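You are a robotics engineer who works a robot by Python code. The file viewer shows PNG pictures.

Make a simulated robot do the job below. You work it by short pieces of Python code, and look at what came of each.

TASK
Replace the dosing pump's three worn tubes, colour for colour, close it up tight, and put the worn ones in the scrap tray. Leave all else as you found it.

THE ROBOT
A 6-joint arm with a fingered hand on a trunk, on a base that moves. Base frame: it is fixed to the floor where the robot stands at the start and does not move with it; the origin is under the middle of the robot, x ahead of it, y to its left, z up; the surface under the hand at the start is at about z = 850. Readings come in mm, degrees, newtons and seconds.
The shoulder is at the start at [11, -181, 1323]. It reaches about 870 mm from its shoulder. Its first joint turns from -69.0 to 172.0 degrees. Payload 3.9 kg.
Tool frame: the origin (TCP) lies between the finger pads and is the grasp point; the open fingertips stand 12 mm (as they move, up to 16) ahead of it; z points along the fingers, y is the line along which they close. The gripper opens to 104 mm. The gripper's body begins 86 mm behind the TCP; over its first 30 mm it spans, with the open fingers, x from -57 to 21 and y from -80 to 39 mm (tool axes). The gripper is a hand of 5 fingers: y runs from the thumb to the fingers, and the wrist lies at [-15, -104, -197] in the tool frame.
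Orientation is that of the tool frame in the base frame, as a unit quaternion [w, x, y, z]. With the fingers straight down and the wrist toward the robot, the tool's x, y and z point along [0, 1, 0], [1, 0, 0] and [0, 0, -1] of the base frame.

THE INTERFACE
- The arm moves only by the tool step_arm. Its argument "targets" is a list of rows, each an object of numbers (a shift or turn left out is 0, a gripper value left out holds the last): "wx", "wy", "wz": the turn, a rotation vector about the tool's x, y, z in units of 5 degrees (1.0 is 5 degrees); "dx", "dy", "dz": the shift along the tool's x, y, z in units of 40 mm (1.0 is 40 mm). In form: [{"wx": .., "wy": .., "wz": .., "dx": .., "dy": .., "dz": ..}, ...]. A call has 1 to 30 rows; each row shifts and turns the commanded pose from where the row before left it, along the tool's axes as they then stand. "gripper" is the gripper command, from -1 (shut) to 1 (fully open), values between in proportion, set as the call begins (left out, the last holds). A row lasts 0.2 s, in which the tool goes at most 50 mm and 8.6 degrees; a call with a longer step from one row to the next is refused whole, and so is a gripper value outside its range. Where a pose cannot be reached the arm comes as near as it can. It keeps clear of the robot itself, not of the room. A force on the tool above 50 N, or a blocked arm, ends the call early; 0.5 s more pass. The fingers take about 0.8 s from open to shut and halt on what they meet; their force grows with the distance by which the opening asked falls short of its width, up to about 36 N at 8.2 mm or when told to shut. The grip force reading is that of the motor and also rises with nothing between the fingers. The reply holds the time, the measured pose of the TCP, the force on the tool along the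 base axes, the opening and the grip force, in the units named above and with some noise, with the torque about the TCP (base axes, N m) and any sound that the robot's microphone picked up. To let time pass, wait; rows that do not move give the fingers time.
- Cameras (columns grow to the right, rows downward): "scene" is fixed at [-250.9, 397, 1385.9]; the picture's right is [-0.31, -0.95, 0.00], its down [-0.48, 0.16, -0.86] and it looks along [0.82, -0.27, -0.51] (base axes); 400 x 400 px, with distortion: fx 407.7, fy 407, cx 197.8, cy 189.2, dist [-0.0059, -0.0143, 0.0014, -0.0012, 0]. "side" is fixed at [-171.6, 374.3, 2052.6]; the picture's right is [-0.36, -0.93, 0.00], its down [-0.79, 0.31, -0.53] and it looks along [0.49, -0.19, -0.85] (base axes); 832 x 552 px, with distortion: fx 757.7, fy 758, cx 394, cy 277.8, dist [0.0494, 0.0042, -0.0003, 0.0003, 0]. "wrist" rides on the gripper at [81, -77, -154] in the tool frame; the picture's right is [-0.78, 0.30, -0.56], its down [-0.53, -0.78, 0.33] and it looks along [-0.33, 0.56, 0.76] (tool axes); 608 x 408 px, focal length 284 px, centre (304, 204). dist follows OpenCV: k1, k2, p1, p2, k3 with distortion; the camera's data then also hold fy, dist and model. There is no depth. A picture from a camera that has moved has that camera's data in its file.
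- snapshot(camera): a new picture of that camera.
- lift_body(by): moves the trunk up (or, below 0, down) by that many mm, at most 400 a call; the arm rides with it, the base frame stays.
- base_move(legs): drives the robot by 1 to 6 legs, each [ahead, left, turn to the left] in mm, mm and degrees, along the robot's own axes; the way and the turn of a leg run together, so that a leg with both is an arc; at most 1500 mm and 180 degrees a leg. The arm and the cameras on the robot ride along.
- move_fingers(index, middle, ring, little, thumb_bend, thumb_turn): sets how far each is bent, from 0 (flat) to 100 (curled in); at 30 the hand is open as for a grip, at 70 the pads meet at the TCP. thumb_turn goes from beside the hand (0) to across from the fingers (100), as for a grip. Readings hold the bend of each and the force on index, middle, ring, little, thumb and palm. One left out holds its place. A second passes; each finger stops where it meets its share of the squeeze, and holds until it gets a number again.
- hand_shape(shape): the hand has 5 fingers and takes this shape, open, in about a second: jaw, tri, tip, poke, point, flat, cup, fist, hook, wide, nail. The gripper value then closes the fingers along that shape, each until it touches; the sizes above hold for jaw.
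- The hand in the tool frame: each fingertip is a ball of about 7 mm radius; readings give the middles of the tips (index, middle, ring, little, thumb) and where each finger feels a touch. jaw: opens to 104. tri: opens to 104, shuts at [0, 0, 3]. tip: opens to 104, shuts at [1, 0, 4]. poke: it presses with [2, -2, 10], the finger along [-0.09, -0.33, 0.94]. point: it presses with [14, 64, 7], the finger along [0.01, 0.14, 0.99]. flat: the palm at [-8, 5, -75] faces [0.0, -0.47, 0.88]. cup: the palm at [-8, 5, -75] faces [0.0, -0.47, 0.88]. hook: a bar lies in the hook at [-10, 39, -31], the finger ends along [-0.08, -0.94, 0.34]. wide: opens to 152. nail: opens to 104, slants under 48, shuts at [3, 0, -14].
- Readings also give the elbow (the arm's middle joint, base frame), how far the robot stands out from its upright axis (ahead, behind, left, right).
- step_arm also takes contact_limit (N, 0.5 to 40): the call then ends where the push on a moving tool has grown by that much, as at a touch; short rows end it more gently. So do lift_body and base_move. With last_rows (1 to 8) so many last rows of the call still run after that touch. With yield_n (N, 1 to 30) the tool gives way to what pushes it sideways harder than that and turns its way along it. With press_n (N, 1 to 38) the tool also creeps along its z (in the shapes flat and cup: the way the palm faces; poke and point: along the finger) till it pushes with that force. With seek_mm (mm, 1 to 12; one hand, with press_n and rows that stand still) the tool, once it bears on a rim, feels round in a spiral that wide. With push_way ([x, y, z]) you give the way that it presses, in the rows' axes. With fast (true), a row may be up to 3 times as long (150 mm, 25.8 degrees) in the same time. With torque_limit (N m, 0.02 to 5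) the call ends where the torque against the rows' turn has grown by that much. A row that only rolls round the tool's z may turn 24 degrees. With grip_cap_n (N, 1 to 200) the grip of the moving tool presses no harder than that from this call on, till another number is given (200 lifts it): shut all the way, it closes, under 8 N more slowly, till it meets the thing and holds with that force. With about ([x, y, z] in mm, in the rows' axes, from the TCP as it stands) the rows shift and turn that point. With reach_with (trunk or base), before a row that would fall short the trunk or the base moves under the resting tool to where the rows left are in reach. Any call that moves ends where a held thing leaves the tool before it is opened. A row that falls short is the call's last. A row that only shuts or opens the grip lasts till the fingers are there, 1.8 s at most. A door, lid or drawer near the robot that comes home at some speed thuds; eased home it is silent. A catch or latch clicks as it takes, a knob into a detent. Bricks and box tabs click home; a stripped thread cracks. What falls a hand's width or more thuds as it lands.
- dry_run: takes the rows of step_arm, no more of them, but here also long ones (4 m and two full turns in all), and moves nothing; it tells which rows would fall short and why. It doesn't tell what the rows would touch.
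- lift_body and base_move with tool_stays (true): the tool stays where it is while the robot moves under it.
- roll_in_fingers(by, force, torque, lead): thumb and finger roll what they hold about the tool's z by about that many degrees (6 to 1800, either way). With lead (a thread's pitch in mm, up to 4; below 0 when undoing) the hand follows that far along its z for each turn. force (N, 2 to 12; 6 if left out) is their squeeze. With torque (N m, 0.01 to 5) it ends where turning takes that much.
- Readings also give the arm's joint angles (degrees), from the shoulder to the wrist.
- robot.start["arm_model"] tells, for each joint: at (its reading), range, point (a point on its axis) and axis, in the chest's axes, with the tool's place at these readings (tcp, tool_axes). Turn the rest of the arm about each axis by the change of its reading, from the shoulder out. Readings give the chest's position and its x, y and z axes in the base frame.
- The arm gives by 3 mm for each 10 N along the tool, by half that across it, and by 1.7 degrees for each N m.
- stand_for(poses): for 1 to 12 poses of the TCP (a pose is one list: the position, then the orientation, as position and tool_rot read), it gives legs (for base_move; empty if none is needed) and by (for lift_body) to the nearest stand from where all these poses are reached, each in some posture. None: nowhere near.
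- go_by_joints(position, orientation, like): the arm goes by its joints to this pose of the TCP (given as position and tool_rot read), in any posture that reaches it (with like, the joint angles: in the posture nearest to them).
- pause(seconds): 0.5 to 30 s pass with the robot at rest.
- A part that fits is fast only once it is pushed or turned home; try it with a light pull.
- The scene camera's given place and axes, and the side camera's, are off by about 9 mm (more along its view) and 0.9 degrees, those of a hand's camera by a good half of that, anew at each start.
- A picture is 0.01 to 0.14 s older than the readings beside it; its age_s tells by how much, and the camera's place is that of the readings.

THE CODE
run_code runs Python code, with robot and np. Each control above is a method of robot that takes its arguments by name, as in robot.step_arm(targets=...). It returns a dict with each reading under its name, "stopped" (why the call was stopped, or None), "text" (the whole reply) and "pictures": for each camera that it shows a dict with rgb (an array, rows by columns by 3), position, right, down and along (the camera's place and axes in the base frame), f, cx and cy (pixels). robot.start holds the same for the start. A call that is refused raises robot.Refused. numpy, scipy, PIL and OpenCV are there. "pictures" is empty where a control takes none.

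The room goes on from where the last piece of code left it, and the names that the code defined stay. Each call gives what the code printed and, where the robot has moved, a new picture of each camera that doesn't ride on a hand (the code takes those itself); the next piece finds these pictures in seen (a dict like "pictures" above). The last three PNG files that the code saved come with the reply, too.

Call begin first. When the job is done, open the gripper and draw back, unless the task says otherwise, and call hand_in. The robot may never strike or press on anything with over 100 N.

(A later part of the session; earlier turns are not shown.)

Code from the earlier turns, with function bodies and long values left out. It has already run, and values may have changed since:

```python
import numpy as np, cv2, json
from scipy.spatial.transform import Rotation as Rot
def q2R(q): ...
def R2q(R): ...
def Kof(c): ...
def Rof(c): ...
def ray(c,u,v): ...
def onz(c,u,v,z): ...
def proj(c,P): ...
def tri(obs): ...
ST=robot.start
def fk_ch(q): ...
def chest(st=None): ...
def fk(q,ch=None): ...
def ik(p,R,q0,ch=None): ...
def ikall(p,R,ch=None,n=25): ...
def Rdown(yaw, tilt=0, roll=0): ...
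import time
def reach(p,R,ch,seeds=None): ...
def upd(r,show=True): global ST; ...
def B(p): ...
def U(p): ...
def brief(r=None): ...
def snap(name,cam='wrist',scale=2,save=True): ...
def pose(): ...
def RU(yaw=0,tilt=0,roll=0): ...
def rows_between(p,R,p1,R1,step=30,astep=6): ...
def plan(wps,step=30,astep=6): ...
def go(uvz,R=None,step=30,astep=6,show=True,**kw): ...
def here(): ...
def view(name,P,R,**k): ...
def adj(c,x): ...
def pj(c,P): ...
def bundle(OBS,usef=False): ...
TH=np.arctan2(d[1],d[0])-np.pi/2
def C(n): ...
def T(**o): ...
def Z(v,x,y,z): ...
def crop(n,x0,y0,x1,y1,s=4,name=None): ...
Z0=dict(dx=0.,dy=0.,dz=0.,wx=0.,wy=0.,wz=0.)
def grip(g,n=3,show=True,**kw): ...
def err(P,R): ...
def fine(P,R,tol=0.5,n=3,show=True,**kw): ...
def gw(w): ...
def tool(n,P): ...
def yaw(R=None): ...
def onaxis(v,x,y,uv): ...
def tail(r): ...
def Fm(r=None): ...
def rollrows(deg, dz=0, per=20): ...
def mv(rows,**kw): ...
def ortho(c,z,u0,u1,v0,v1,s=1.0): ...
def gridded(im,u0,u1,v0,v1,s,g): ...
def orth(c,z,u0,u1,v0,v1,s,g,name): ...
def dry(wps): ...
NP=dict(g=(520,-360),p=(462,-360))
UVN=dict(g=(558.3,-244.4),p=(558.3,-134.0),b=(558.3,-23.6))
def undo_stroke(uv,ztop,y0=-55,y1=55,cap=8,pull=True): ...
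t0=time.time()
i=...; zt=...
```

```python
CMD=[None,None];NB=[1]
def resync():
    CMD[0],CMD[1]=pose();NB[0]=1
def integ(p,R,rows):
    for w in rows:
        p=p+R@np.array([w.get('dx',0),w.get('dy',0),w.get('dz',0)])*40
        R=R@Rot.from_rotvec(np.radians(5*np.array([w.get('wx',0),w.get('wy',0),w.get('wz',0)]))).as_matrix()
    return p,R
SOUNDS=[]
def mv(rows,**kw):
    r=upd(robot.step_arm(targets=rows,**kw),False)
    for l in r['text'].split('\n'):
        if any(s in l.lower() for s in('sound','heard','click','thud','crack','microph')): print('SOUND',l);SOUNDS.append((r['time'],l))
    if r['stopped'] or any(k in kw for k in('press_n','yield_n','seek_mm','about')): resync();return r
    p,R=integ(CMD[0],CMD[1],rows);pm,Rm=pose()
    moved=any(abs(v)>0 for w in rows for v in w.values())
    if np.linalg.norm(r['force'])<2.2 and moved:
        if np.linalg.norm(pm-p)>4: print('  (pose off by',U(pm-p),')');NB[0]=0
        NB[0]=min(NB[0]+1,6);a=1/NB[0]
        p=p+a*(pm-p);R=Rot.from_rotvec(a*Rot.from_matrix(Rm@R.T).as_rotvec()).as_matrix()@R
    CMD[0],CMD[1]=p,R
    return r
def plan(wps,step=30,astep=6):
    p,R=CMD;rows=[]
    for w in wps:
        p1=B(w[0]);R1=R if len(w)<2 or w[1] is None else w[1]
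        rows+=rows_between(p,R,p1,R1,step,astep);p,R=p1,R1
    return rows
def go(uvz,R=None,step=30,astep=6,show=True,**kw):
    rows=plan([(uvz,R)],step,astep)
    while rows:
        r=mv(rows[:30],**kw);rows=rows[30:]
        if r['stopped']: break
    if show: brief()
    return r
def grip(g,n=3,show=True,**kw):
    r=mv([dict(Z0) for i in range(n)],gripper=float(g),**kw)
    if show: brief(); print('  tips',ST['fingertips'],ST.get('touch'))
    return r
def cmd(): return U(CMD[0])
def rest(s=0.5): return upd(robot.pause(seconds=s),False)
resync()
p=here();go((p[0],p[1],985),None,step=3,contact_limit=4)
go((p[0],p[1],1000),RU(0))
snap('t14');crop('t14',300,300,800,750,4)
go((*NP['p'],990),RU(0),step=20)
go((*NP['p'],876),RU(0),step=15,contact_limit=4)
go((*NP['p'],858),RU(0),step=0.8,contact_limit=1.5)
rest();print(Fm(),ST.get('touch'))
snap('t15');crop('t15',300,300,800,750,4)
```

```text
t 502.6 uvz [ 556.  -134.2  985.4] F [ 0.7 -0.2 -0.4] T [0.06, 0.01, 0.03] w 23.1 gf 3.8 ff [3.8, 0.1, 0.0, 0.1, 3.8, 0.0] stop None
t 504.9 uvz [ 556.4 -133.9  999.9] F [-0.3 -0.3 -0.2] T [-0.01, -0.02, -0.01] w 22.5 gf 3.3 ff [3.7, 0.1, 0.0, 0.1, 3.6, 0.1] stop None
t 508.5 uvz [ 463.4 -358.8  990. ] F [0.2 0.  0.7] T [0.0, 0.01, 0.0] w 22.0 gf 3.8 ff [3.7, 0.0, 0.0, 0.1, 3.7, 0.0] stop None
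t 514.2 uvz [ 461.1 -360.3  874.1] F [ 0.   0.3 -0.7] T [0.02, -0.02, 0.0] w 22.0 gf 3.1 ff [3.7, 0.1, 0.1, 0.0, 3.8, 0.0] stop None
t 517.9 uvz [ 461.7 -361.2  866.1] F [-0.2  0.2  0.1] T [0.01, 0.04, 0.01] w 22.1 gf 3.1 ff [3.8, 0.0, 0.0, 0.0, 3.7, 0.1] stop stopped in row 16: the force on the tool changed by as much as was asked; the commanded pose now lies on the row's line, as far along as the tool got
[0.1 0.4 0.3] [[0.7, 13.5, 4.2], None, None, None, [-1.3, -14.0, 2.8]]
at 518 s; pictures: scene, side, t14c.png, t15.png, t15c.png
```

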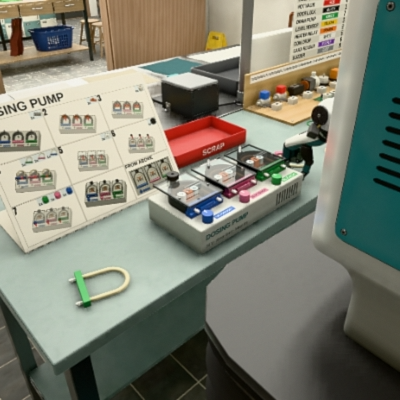

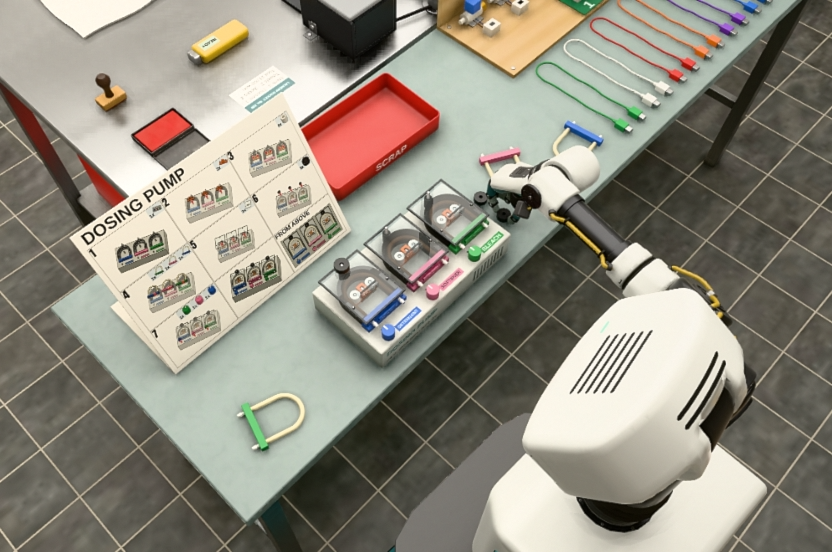

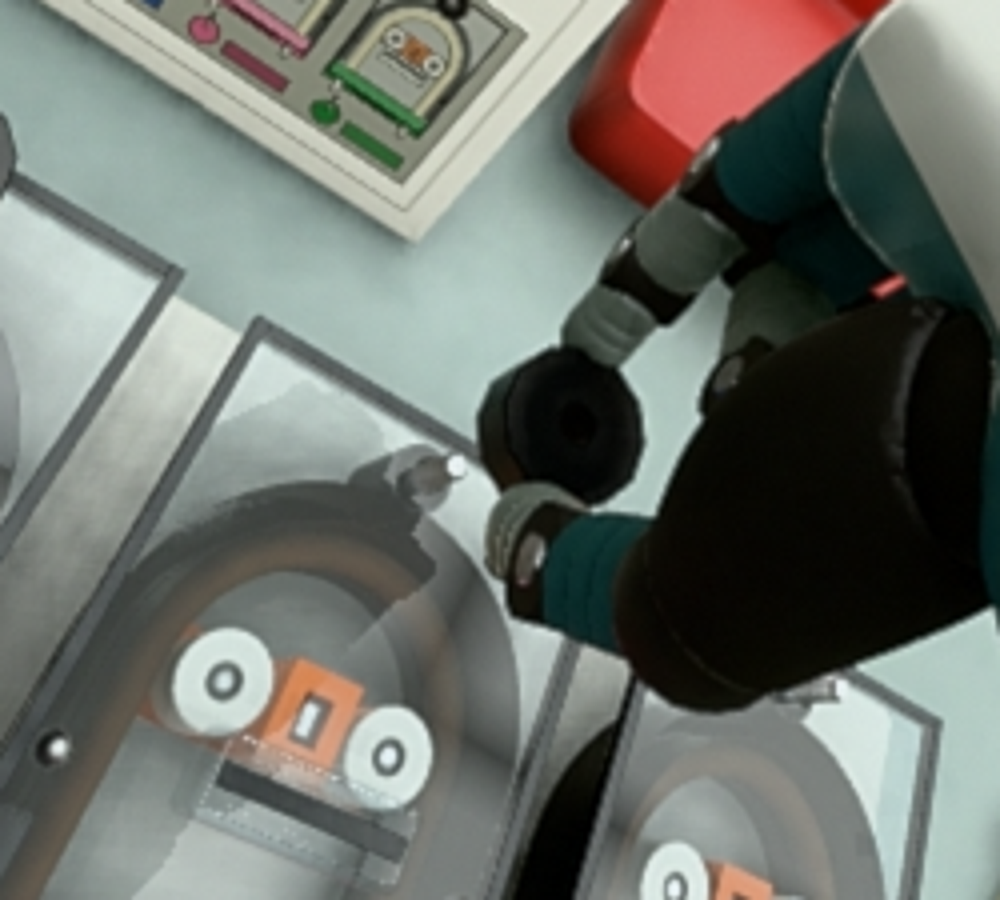

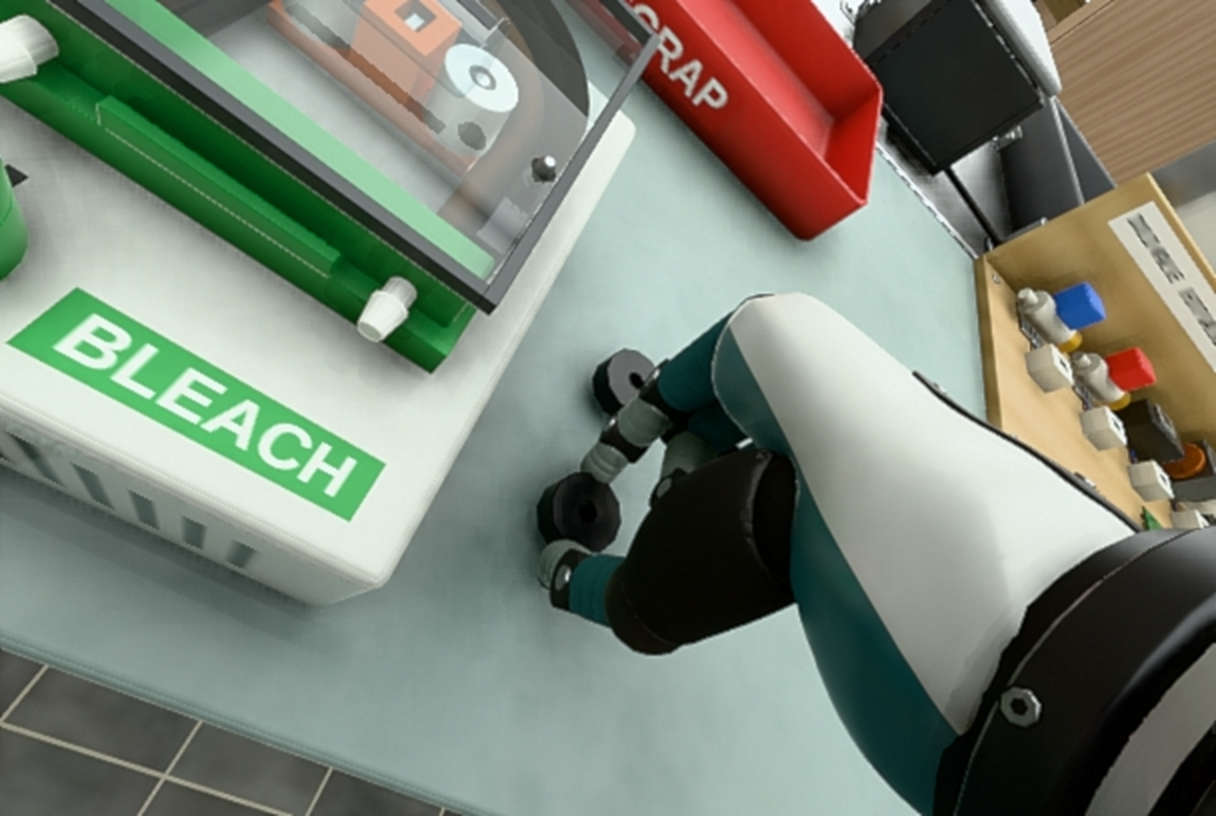

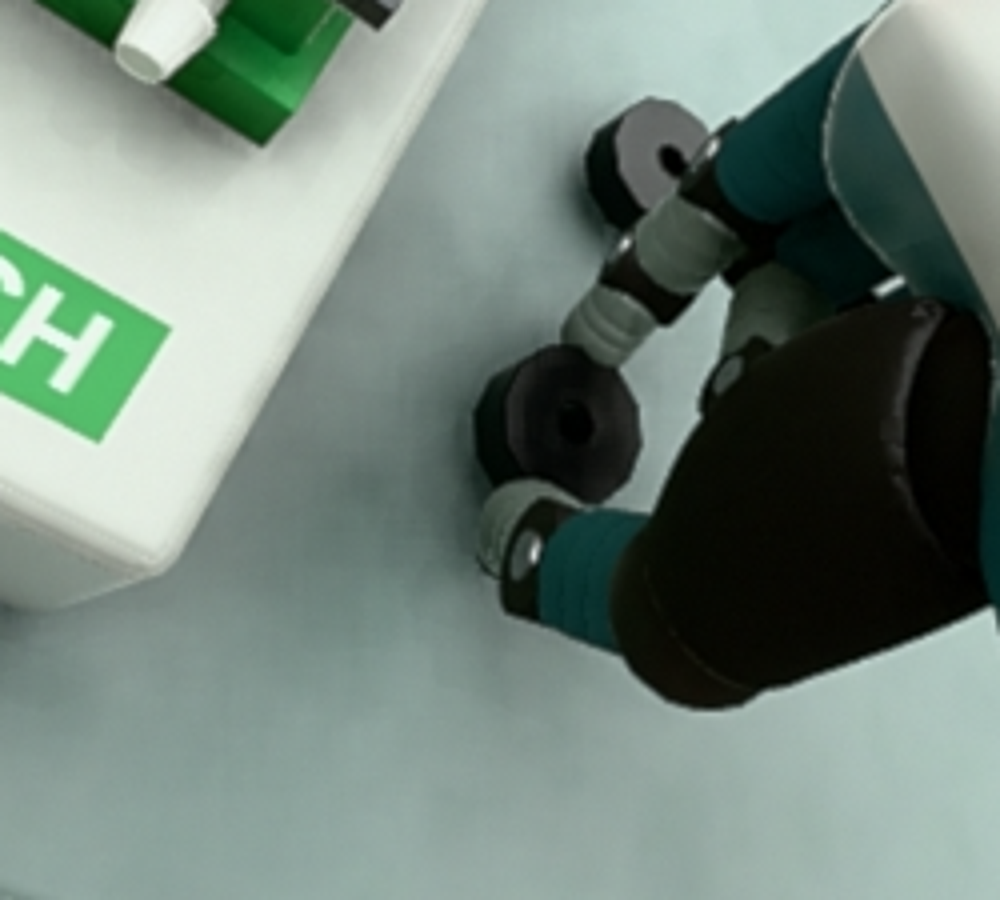

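```python
mv([dict(dz=1/40)]+[dict(Z0)]*3);print(here(),Fm())
if Fm()[2]<0.8: mv([dict(dz=1/40)]+[dict(Z0)]*3);print(here(),Fm())
grip(gw(40),n=2,show=False)
go((*NP['p'],900),RU(0),step=10,show=False)
snap('t16');crop('t16',300,300,800,750,4)
go((*NP['p'],1000),RU(0),show=False)
go((520,-134,1010),RU(0),show=False)
def stand(v,u=8,hd=None,**kw):
    x,y,h=ST['robot x, y, heading'];hd=np.degrees(TH)+(hd or 0)
    d=B((u,v,0))[:2]-[x,y];a=np.radians(h);dl=[d[0]*np.cos(a)+d[1]*np.sin(a),-d[0]*np.sin(a)+d[1]*np.cos(a)]
    legs=[[float(dl[0]),float(dl[1]),0.]]
    if abs(hd-h)>1: legs.append([0.,0.,float(hd-h)])
    r=upd(robot.base_move(legs=legs,**kw),False);rest();resync()
    x,y,h=ST['robot x, y, heading'];print('base',U((x,y,0)),round(h-np.degrees(TH),1),'tcp',here(),round(yaw(),1),r['stopped'])
stand(262,hd=-2)
print(dry([((*UVN['b'],956),RU(0)),((*UVN['b'],956),RU(-55)),((*UVN['b'],956),RU(0)),((*UVN['b'],956),RU(55))]))
go((*UVN['b'],1000),RU(0));rest()
snap('t17')
```

```text
[ 462.3 -361.2  865.7] [-0.1 -0.3  0.4]
[ 462.3 -360.1  865.3] [-0.6  0.1  2.9]
  (pose off by [ 3.5  1.4 -1.5] )
base [  6.7 263.5   0. ] -2.0 tcp [ 523.5  -22.3 1008.9] -0.0 None
every row is in reach
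t 530.2 uvz [559.7 -24.9 999.8] F [-0.7 -0.3 -0.1] T [-0.03, 0.03, 0.03] w 40.5 gf 0.2 ff [0.1, 0.0, 0.1, 0.0, 0.0, 0.1] stop None
at 531 s; pictures: scene, side, t16.png, t16c.png, t17.png
```

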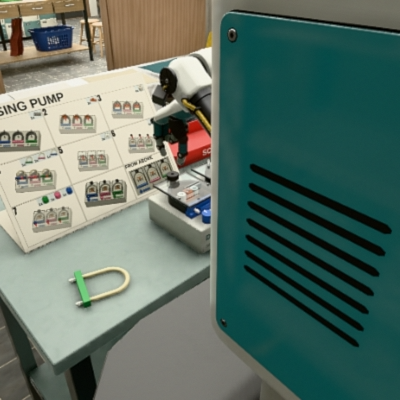

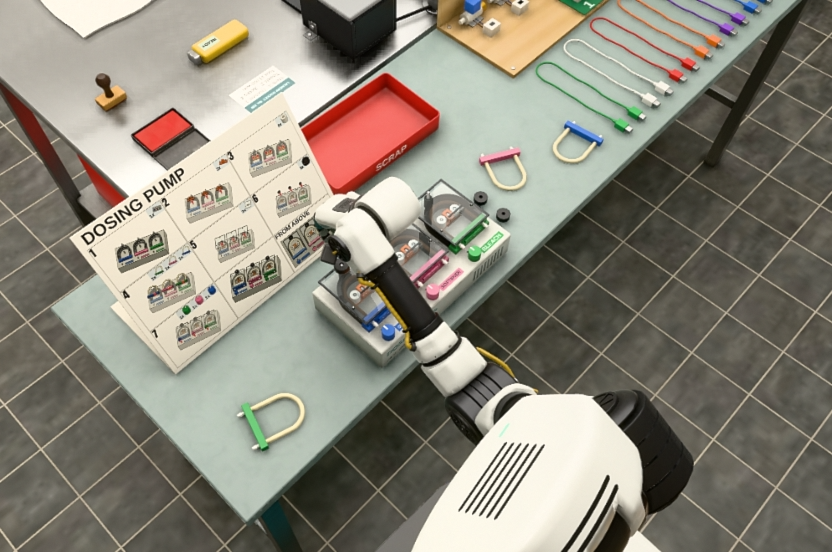

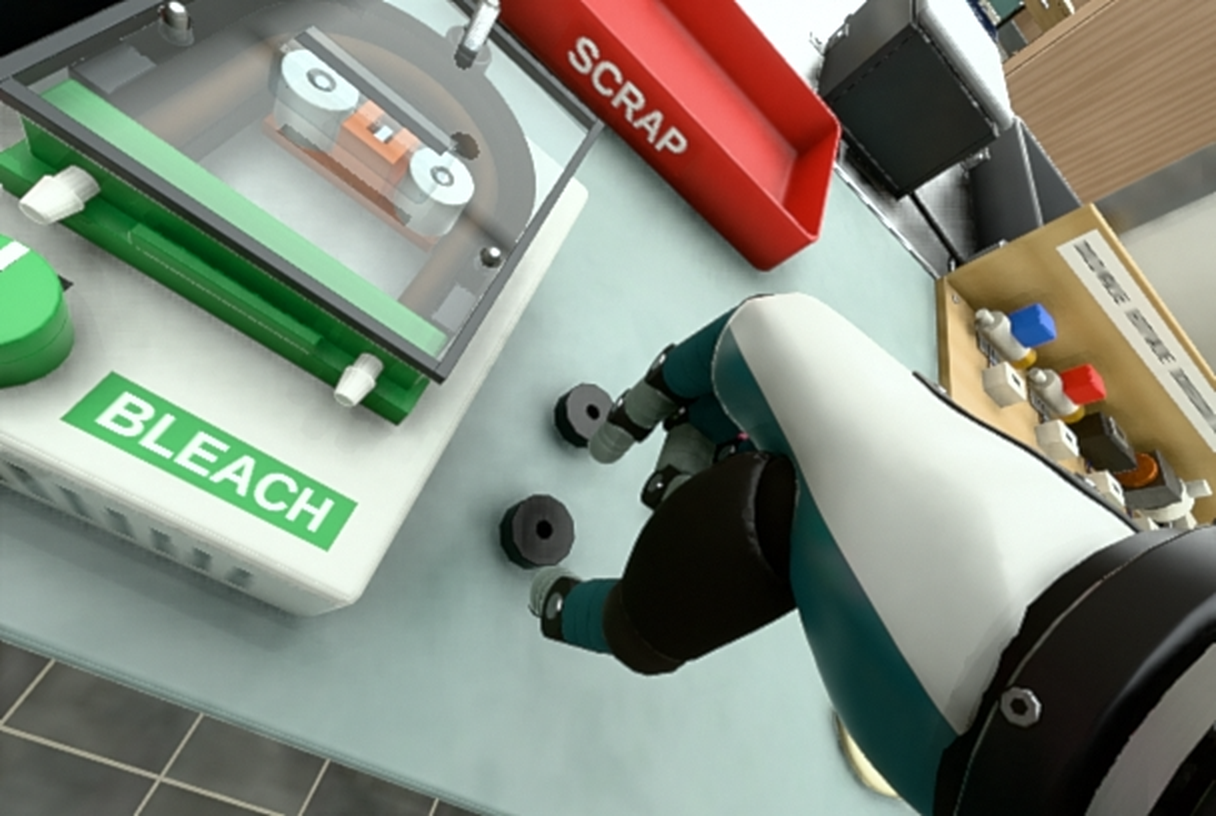

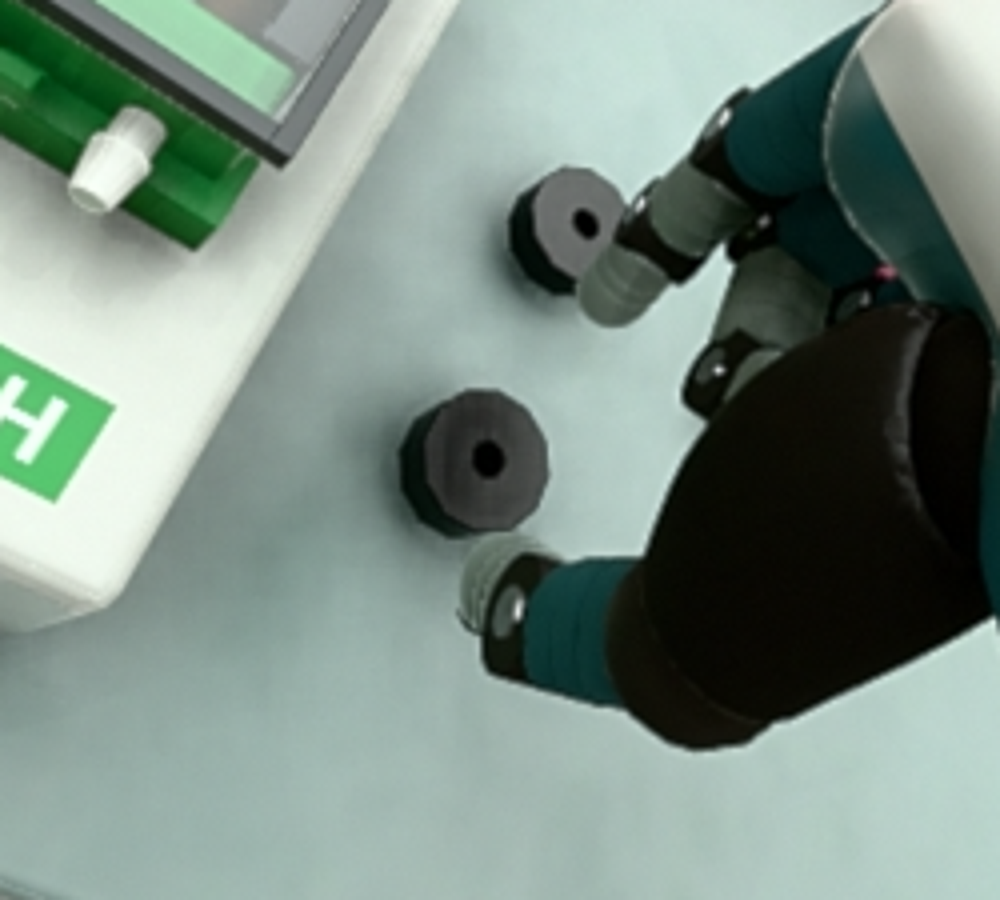

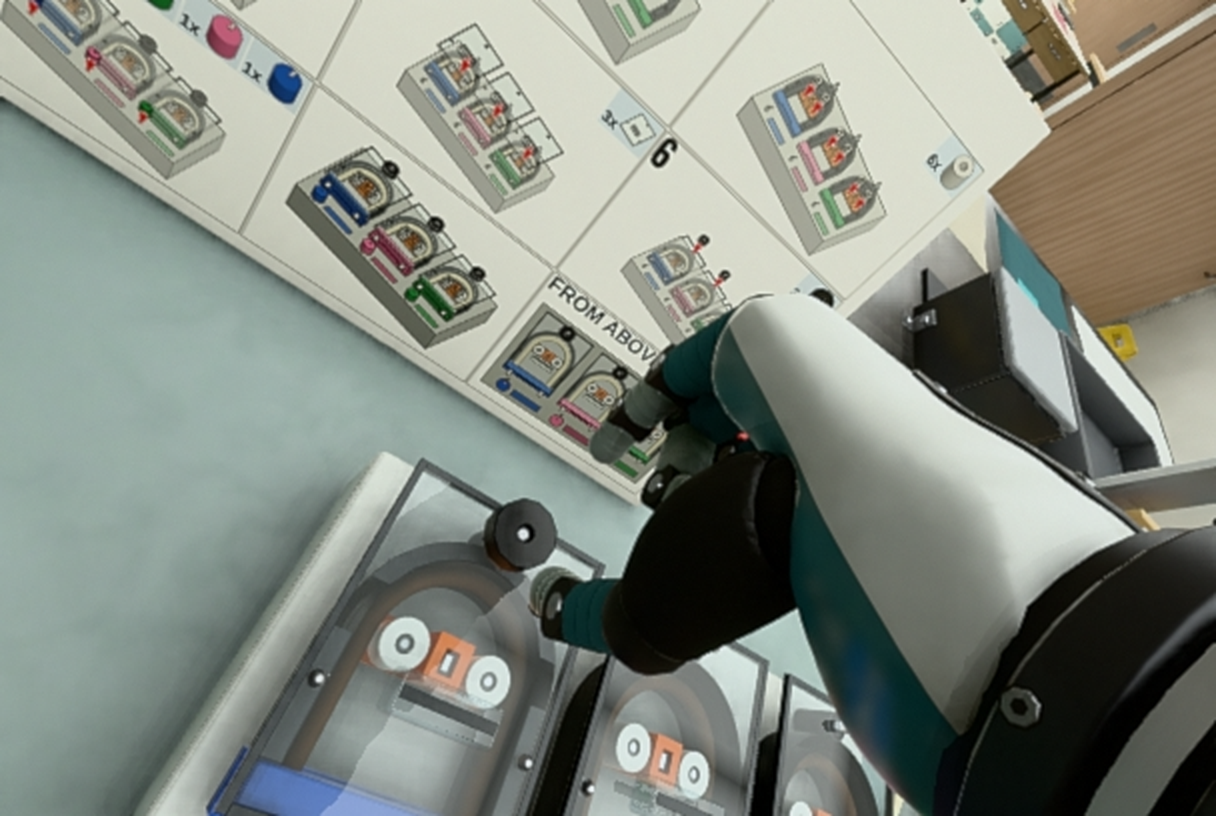

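```python
NP['p']=tuple(Z('t16',544,529,865)[:2]);print(NP,Z('t16',593,411,865))
print(Z('t17',526,533,956),Z('t17',405,643,933.4),Z('t17',488,681,933.4),Z('t17',317,678,942))
UVN['b']=(558.0,-23.6)
go((*UVN['b'],955.5),RU(0),step=8,contact_limit=3)
zt=956.4;t0=time.time()
for i in range(18):
    o=undo_stroke(UVN['b'],zt,pull=i>=11);zt=min(960.2,zt+0.28)
    if o!='on':break
print(i,time.time()-t0)
snap('t13');crop('t13',400,300,800,700,5)
```

```text
{'g': (np.float64(520.5667067469931), np.float64(-359.07797224203046)), 'p': (np.float64(462.9607781358309), np.float64(-359.6897854984854))} [ 521.8 -360.   865. ]
[558.4 -23.7 956. ] [508.7  -5.9 933.4] [508.6 -41.8 933.4] [488.3  17.  942. ]
t 532.9 uvz [557.7 -23.7 954.2] F [ 0.  -0.4 -0.2] T [0.0, 0.0, 0.01] w 40.5 gf 0.2 ff [0.2, 0.0, 0.0, 0.0, 0.0, 0.1] stop None
p0 [557.5 -23.1 954.6] w 21.3 7.9 6.4 p1 [555.5 -22.7 955.3] F0 [-5.3 -0.3  0.5] Tz -0.02 ([-1.3, 11.7, 2.8], [-0.5, -14.2, 2.9]) F1 [-5.3 -0.3  0.5] z 955.3 on
p0 [556.9 -23.8 957.3] w 25.5 6.2 5.7 p1 [556.9 -24.3 955.4] F0 [-3.8 -2.3  0. ] Tz -0.03 ([1.1, 13.4, 3.2], [0.4, -14.3, 3.3]) F1 [-3.8 -2.3  0. ] z 955.4 on
p0 [559.  -22.5 955.1] w 26.6 3.8 3.4 p1 [557.3 -25.8 956.9] F0 [-3.5 -2.1 -0.2] Tz -0.02 ([0.0, 12.9, 3.5], [2.6, -13.2, 2.4]) F1 [-3.5 -2.1 -0.2] z 956.9 on
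p0 [557.9 -24.  956.2] w 18.6 9.5 6.1 p1 [557.7 -23.  956.6] F0 [-2.3  1.   0.2] Tz -0.02 ([-2.3, 13.6, 4.7], [-1.1, -14.7, 3.1]) F1 [-2.3  1.   0.2] z 956.6 on
p0 [558.1 -23.8 956.7] w 23.8 8.1 6.8 p1 [556.6 -24.7 957.1] F0 [-1.3 -3.5  0.4] Tz -0.04 ([-0.2, 13.7, 4.0], [-0.7, -13.0, 3.6]) F1 [-1.3 -3.5  0.4] z 957.1 on
p0 [557.5 -23.9 955.8] w 20.7 6.2 5.0 p1 [557.5 -25.6 957.1] F0 [-4.3 -1.5  0.3] Tz -0.03 ([0.4, 12.2, 3.3], [1.3, -14.2, 3.4]) F1 [-4.3 -1.5  0.3] z 957.1 on
p0 [556.8 -22.5 957.6] w 24.7 7.3 6.1 p1 [555.7 -23.3 957.4] F0 [-4.4 -2.   0.8] Tz -0.01 ([-0.9, 13.0, 2.7], [-0.8, -15.0, 2.9]) F1 [-4.4 -2.   0.8] z 957.4 on
p0 [558.1 -22.6 957. ] w 24.6 6.5 6.2 p1 [558.  -25.4 958. ] F0 [-3.1 -2.5  0.1] Tz -0.03 ([0.9, 13.9, 2.2], [-0.1, -13.9, 3.2]) F1 [-3.1 -2.5  0.1] z 958.0 on
p0 [558.9 -22.5 958. ] w 24.0 6.2 5.4 p1 [556.6 -25.2 958.3] F0 [-3.5 -1.7 -0.2] Tz -0.03 ([1.0, 11.6, 3.7], [1.6, -13.8, 3.3]) F1 [-3.5 -1.7 -0.2] z 958.3 on
p0 [557.9 -25.3 957.2] w 21.6 9.7 6.3 p1 [556.8 -23.4 958.4] F0 [-2.7 -0.7 -0.1] Tz 0.0 ([-0.7, 12.3, 4.1], [-0.7, -15.4, 2.8]) F1 [-2.7 -0.7 -0.1] z 958.4 on
p0 [558.5 -23.9 958.6] w 19.9 8.7 6.6 p1 [558.1 -24.3 958.3] F0 [ 0.2 -0.9  1.3] Tz -0.02 ([0.7, 12.2, 4.1], [0.0, -14.2, 2.5]) F1 [ 0.2 -0.9  1.3] z 958.3 on
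p0 [556.8 -22.4 957.3] w 21.0 8.9 6.5 p1 [558.3 -22.1 958.1] F0 [-3.1 -1.2  0. ] Tz -0.05 ([-0.3, 12.3, 4.1], [0.9, -14.0, 3.2]) F1 [-2.7 -1.  -2.7] z 957.4 on
p0 [557.9 -21.8 960.3] w 21.8 7.8 6.3 p1 [557.6 -25.2 959.3] F0 [-3.1 -0.6  0.3] Tz 0.02 ([-0.9, 12.5, 3.6], [-1.5, -15.6, 3.2]) F1 [-3.  -0.1 -3. ] z 960.9 on
p0 [557.9 -23.1 959.6] w 24.2 6.9 6.9 p1 [557.4 -23.6 959.1] F0 [-4.5 -2.4  0.4] Tz -0.01 ([0.9, 12.1, 4.1], [0.3, -13.3, 2.9]) F1 [-2.3 -3.1 -0.8] z 964.0 free
13 205.64236760139465
at 648 s; pictures: scene, side, t13.png, t13c.png
```

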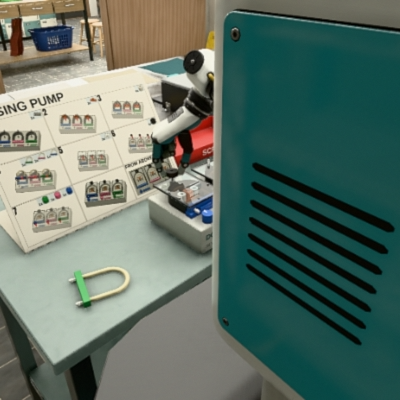

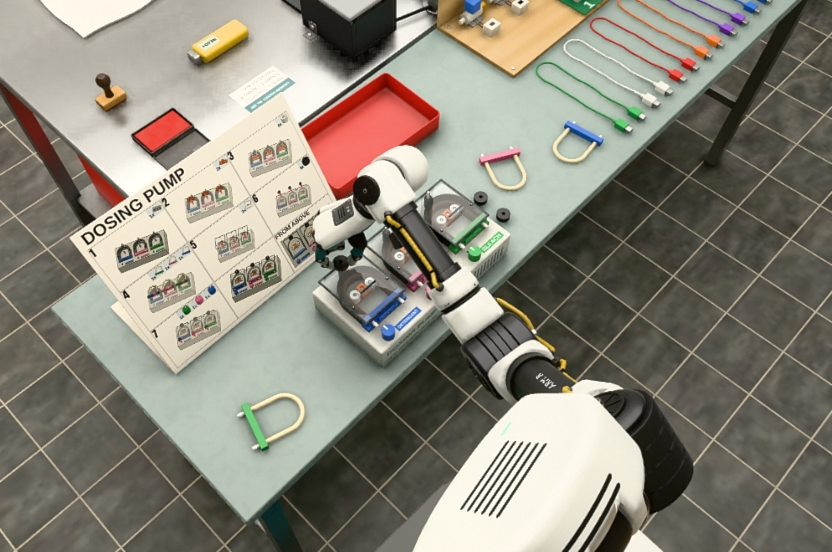

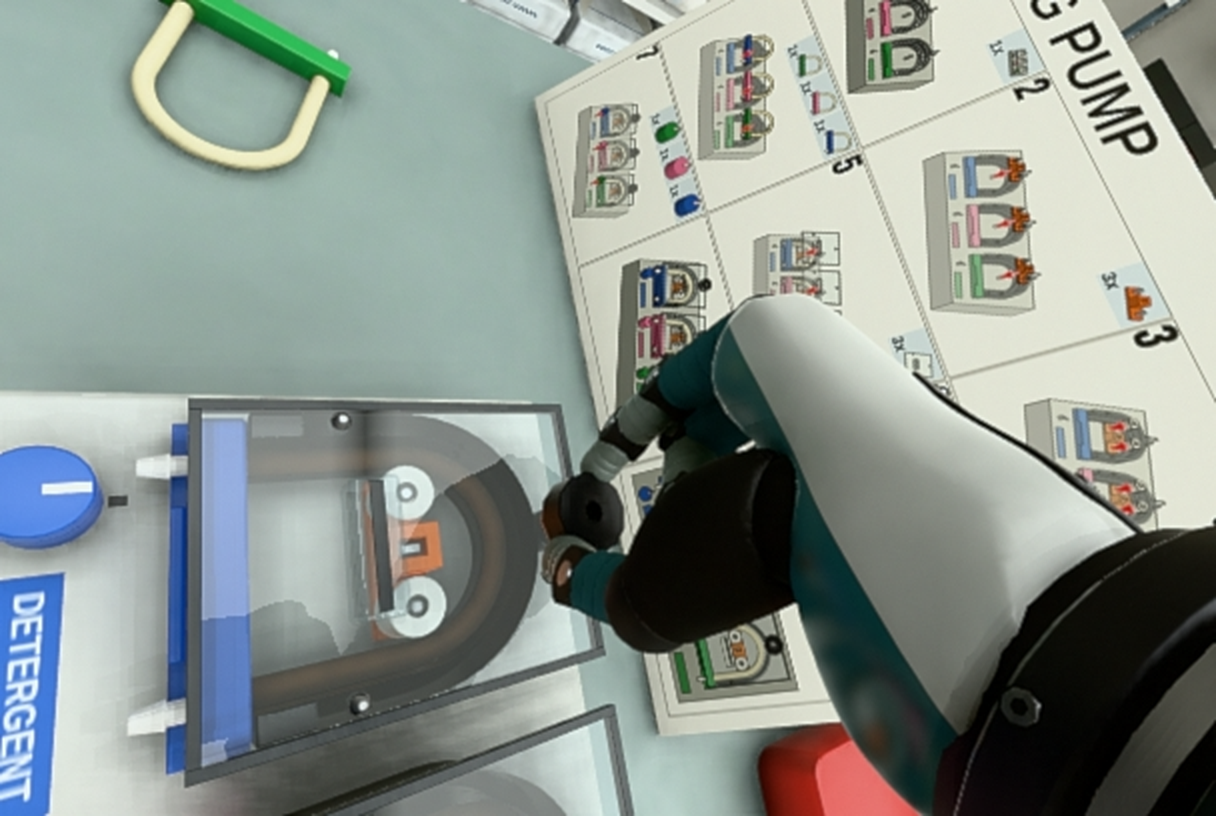

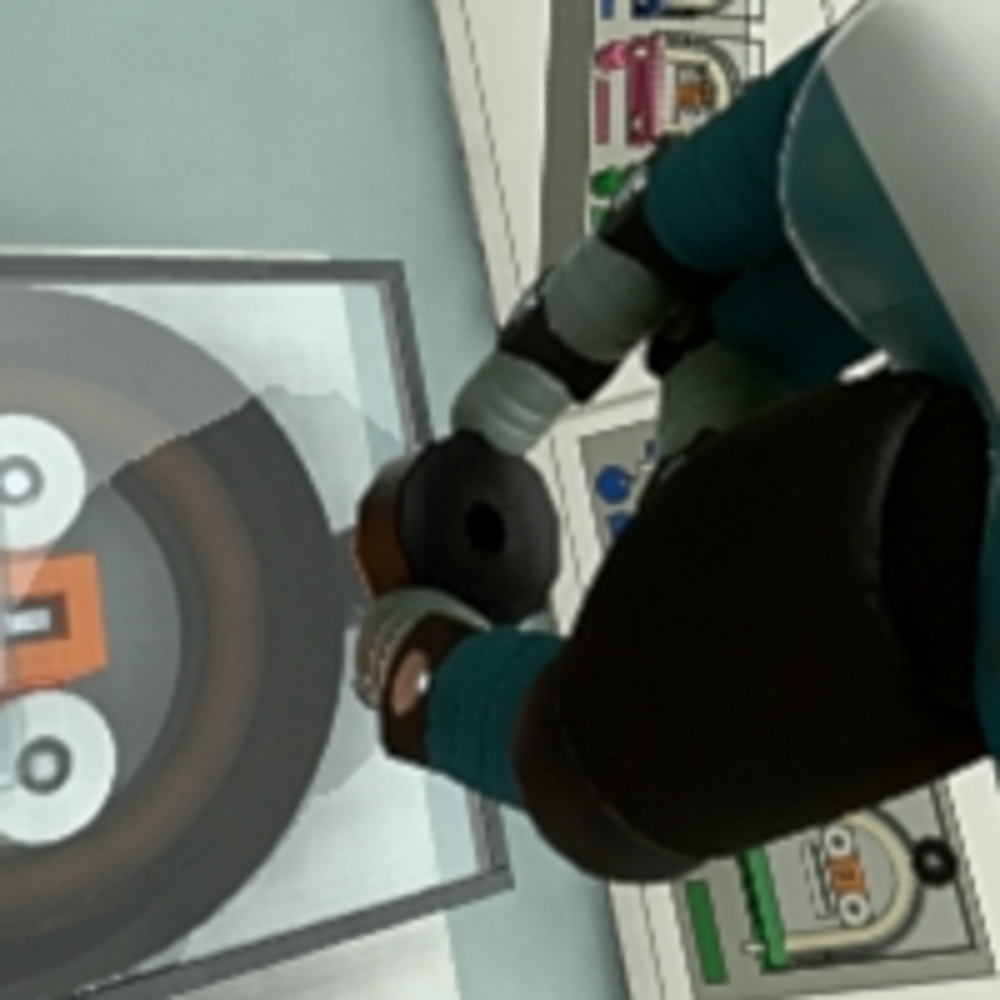

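```python
resync()
p=here();go((p[0],p[1],985),None,step=3,contact_limit=4)
go((p[0],p[1],1000),RU(0))
snap('t14');crop('t14',300,300,800,750,4)
for P in [(405,-360),(410,80),(560,110),(425,105)]:
    for y in [0,-25]:
        print(P,y,dry([((480,P[1],985),RU(y)),((*P,950),RU(y)),((*P,862),RU(y))]))
```

```text
t 649.9 uvz [558.4 -23.8 982.9] F [-0.4 -0.6  0.3] T [-0.0, 0.02, -0.03] w 22.5 gf 8.2 ff [6.9, 0.1, 0.1, 0.0, 6.9, 0.0] stop None
t 652.4 uvz [559.  -23.  998.4] F [ 0.2  0.1 -0.2] T [0.0, -0.02, -0.01] w 25.1 gf 8.2 ff [6.8, 0.1, 0.1, 0.1, 6.9, 0.1] stop None
(405, -360) 0 every row is in reach
(405, -360) -25 every row is in reach
(410, 80) 0 would fall short: row 1, 2, 3 (row 1: the arm would meet the robot's body; short by 30.0 mm and 0.0 degrees; the last pose is in reach with the trunk moved by -100.0 mm; with reach_with the robot looks for a place from which the rows are in reach)
(410, 80) -25 would fall short: row 1, 2, 3 (row 1: the arm would meet the robot's body; short by 53.0 mm and 10.0 degrees; no clear posture reaches the last pose from here; it does with the base 0.0 mm ahead and 100.0 to the left and the trunk moved by -150.0; it does with the tool turned by [-11.0, 11.0, 0.0] degrees about the base axes; with reach_with the robot looks for a place from which the rows are in reach)
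(560, 110) 0 would fall short: row 1, 2, 3 (row 1: the arm would meet the robot's body; short by 58.0 mm and 0.0 degrees; no clear posture reaches the last pose from here; it does with the base 71.0 mm ahead and 71.0 to the left; it does with the tool turned by [-6.0, 14.0, 0.0] degrees about the base axes; with reach_with the robot looks for a place from which the rows are in reach)
(560, 110) -25 would fall short: row 1, 2, 3 (row 1: the arm would meet the robot's body; short by 79.0 mm and 12.0 degrees; another posture of the arm reaches the last pose; with reach_with the robot looks for a place from which the rows are in reach)
(425, 105) 0 would fall short: row 1, 2, 3 (row 1: the arm would meet the robot's body; short by 54.0 mm and 0.0 degrees; the last pose is in reach with the trunk moved by -200.0 mm; with reach_with the robot looks for a place from which the rows are in reach)
(425, 105) -25 would fall short: row 1, 2, 3 (row 1: the arm would meet the robot's body; short by 75.0 mm and 12.0 degrees; the last pose is in reach with the trunk moved by -100.0 mm; with reach_with the robot looks for a place from which the rows are in reach)
at 652 s; pictures: scene, side, t14.png, t14c.png
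```

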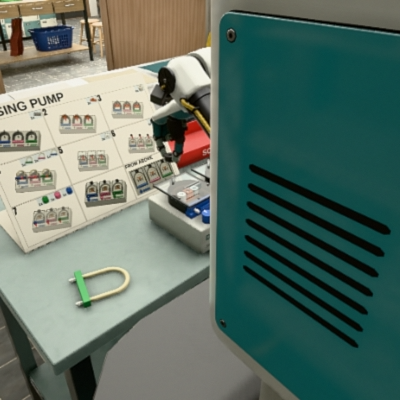

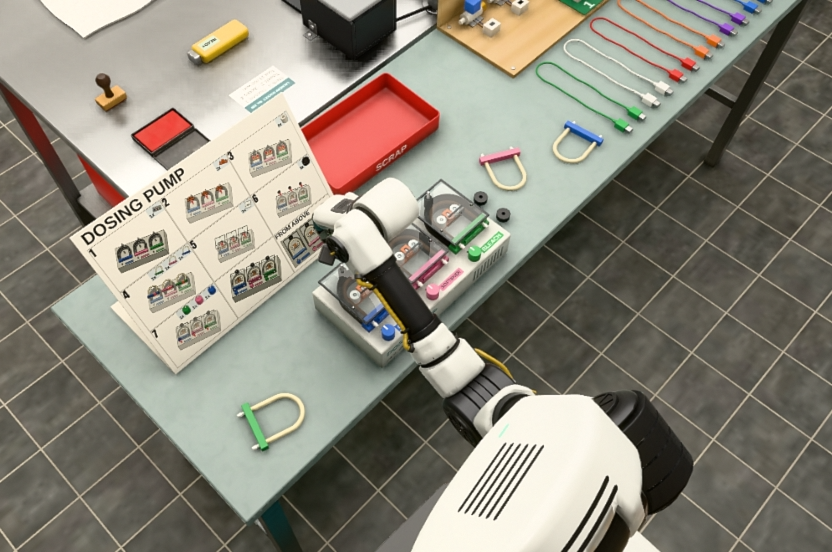

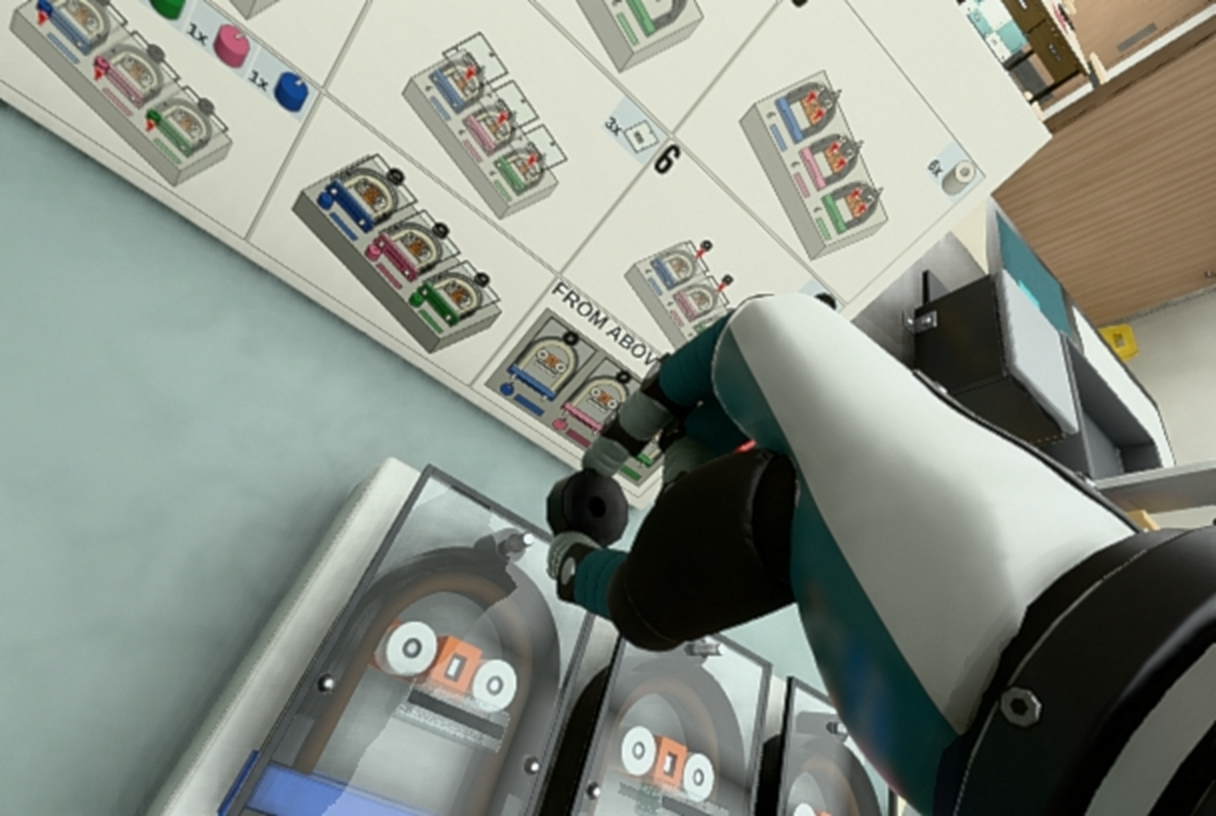

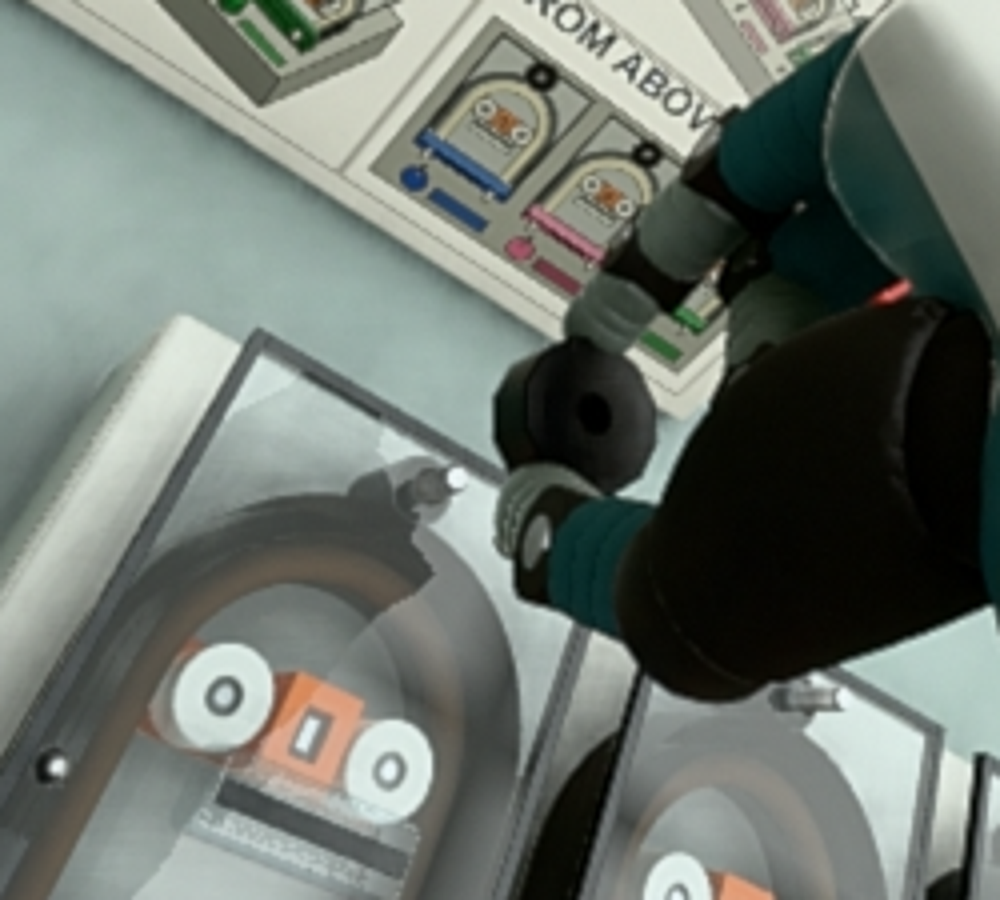

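```python
NP['b']=(410,-362)
go((480,-360,990),RU(0),step=20,show=False)
go((*NP['b'],950),RU(0),step=20,show=False)
go((*NP['b'],876),RU(0),step=15,contact_limit=4)
go((*NP['b'],858),RU(0),step=0.8,contact_limit=1.5)
rest();print(Fm(),ST.get('touch'))
for i in range(3):
    if Fm()[2]>1: break
    mv([dict(dz=1/40)]+[dict(Z0)]*3);print(here(),Fm())
snap('t15');crop('t15',300,300,800,750,4)
if here()[2]<868:
    grip(gw(40),n=2,show=False)
    go((*NP['b'],900),RU(0),step=10,show=False)
    snap('t16')
```

```text
t 661.7 uvz [ 407.6 -363.4  877.4] F [-0.1  0.9 -0.9] T [-0.01, 0.0, 0.01] w 24.5 gf 8.2 ff [7.0, 0.0, 0.0, 0.1, 6.9, 0.0] stop None
t 665.7 uvz [ 411.3 -360.4  864.9] F [0.7 0.1 0.2] T [0.01, -0.04, 0.0] w 24.5 gf 7.9 ff [7.2, 0.0, 0.0, 0.1, 7.0, 0.1] stop stopped in row 18: the force on the tool changed by as much as was asked; the commanded pose now lies on the row's line, as far along as the tool got
[-0.1  0.1  0.9] [[-0.2, 15.4, 3.0], None, None, None, [0.8, -10.4, 1.8]]
[ 411.  -360.3  864.7] [ 0.4 -0.9  1.1]
at 670 s; pictures: scene, side, t15.png, t15c.png, t16.png
```

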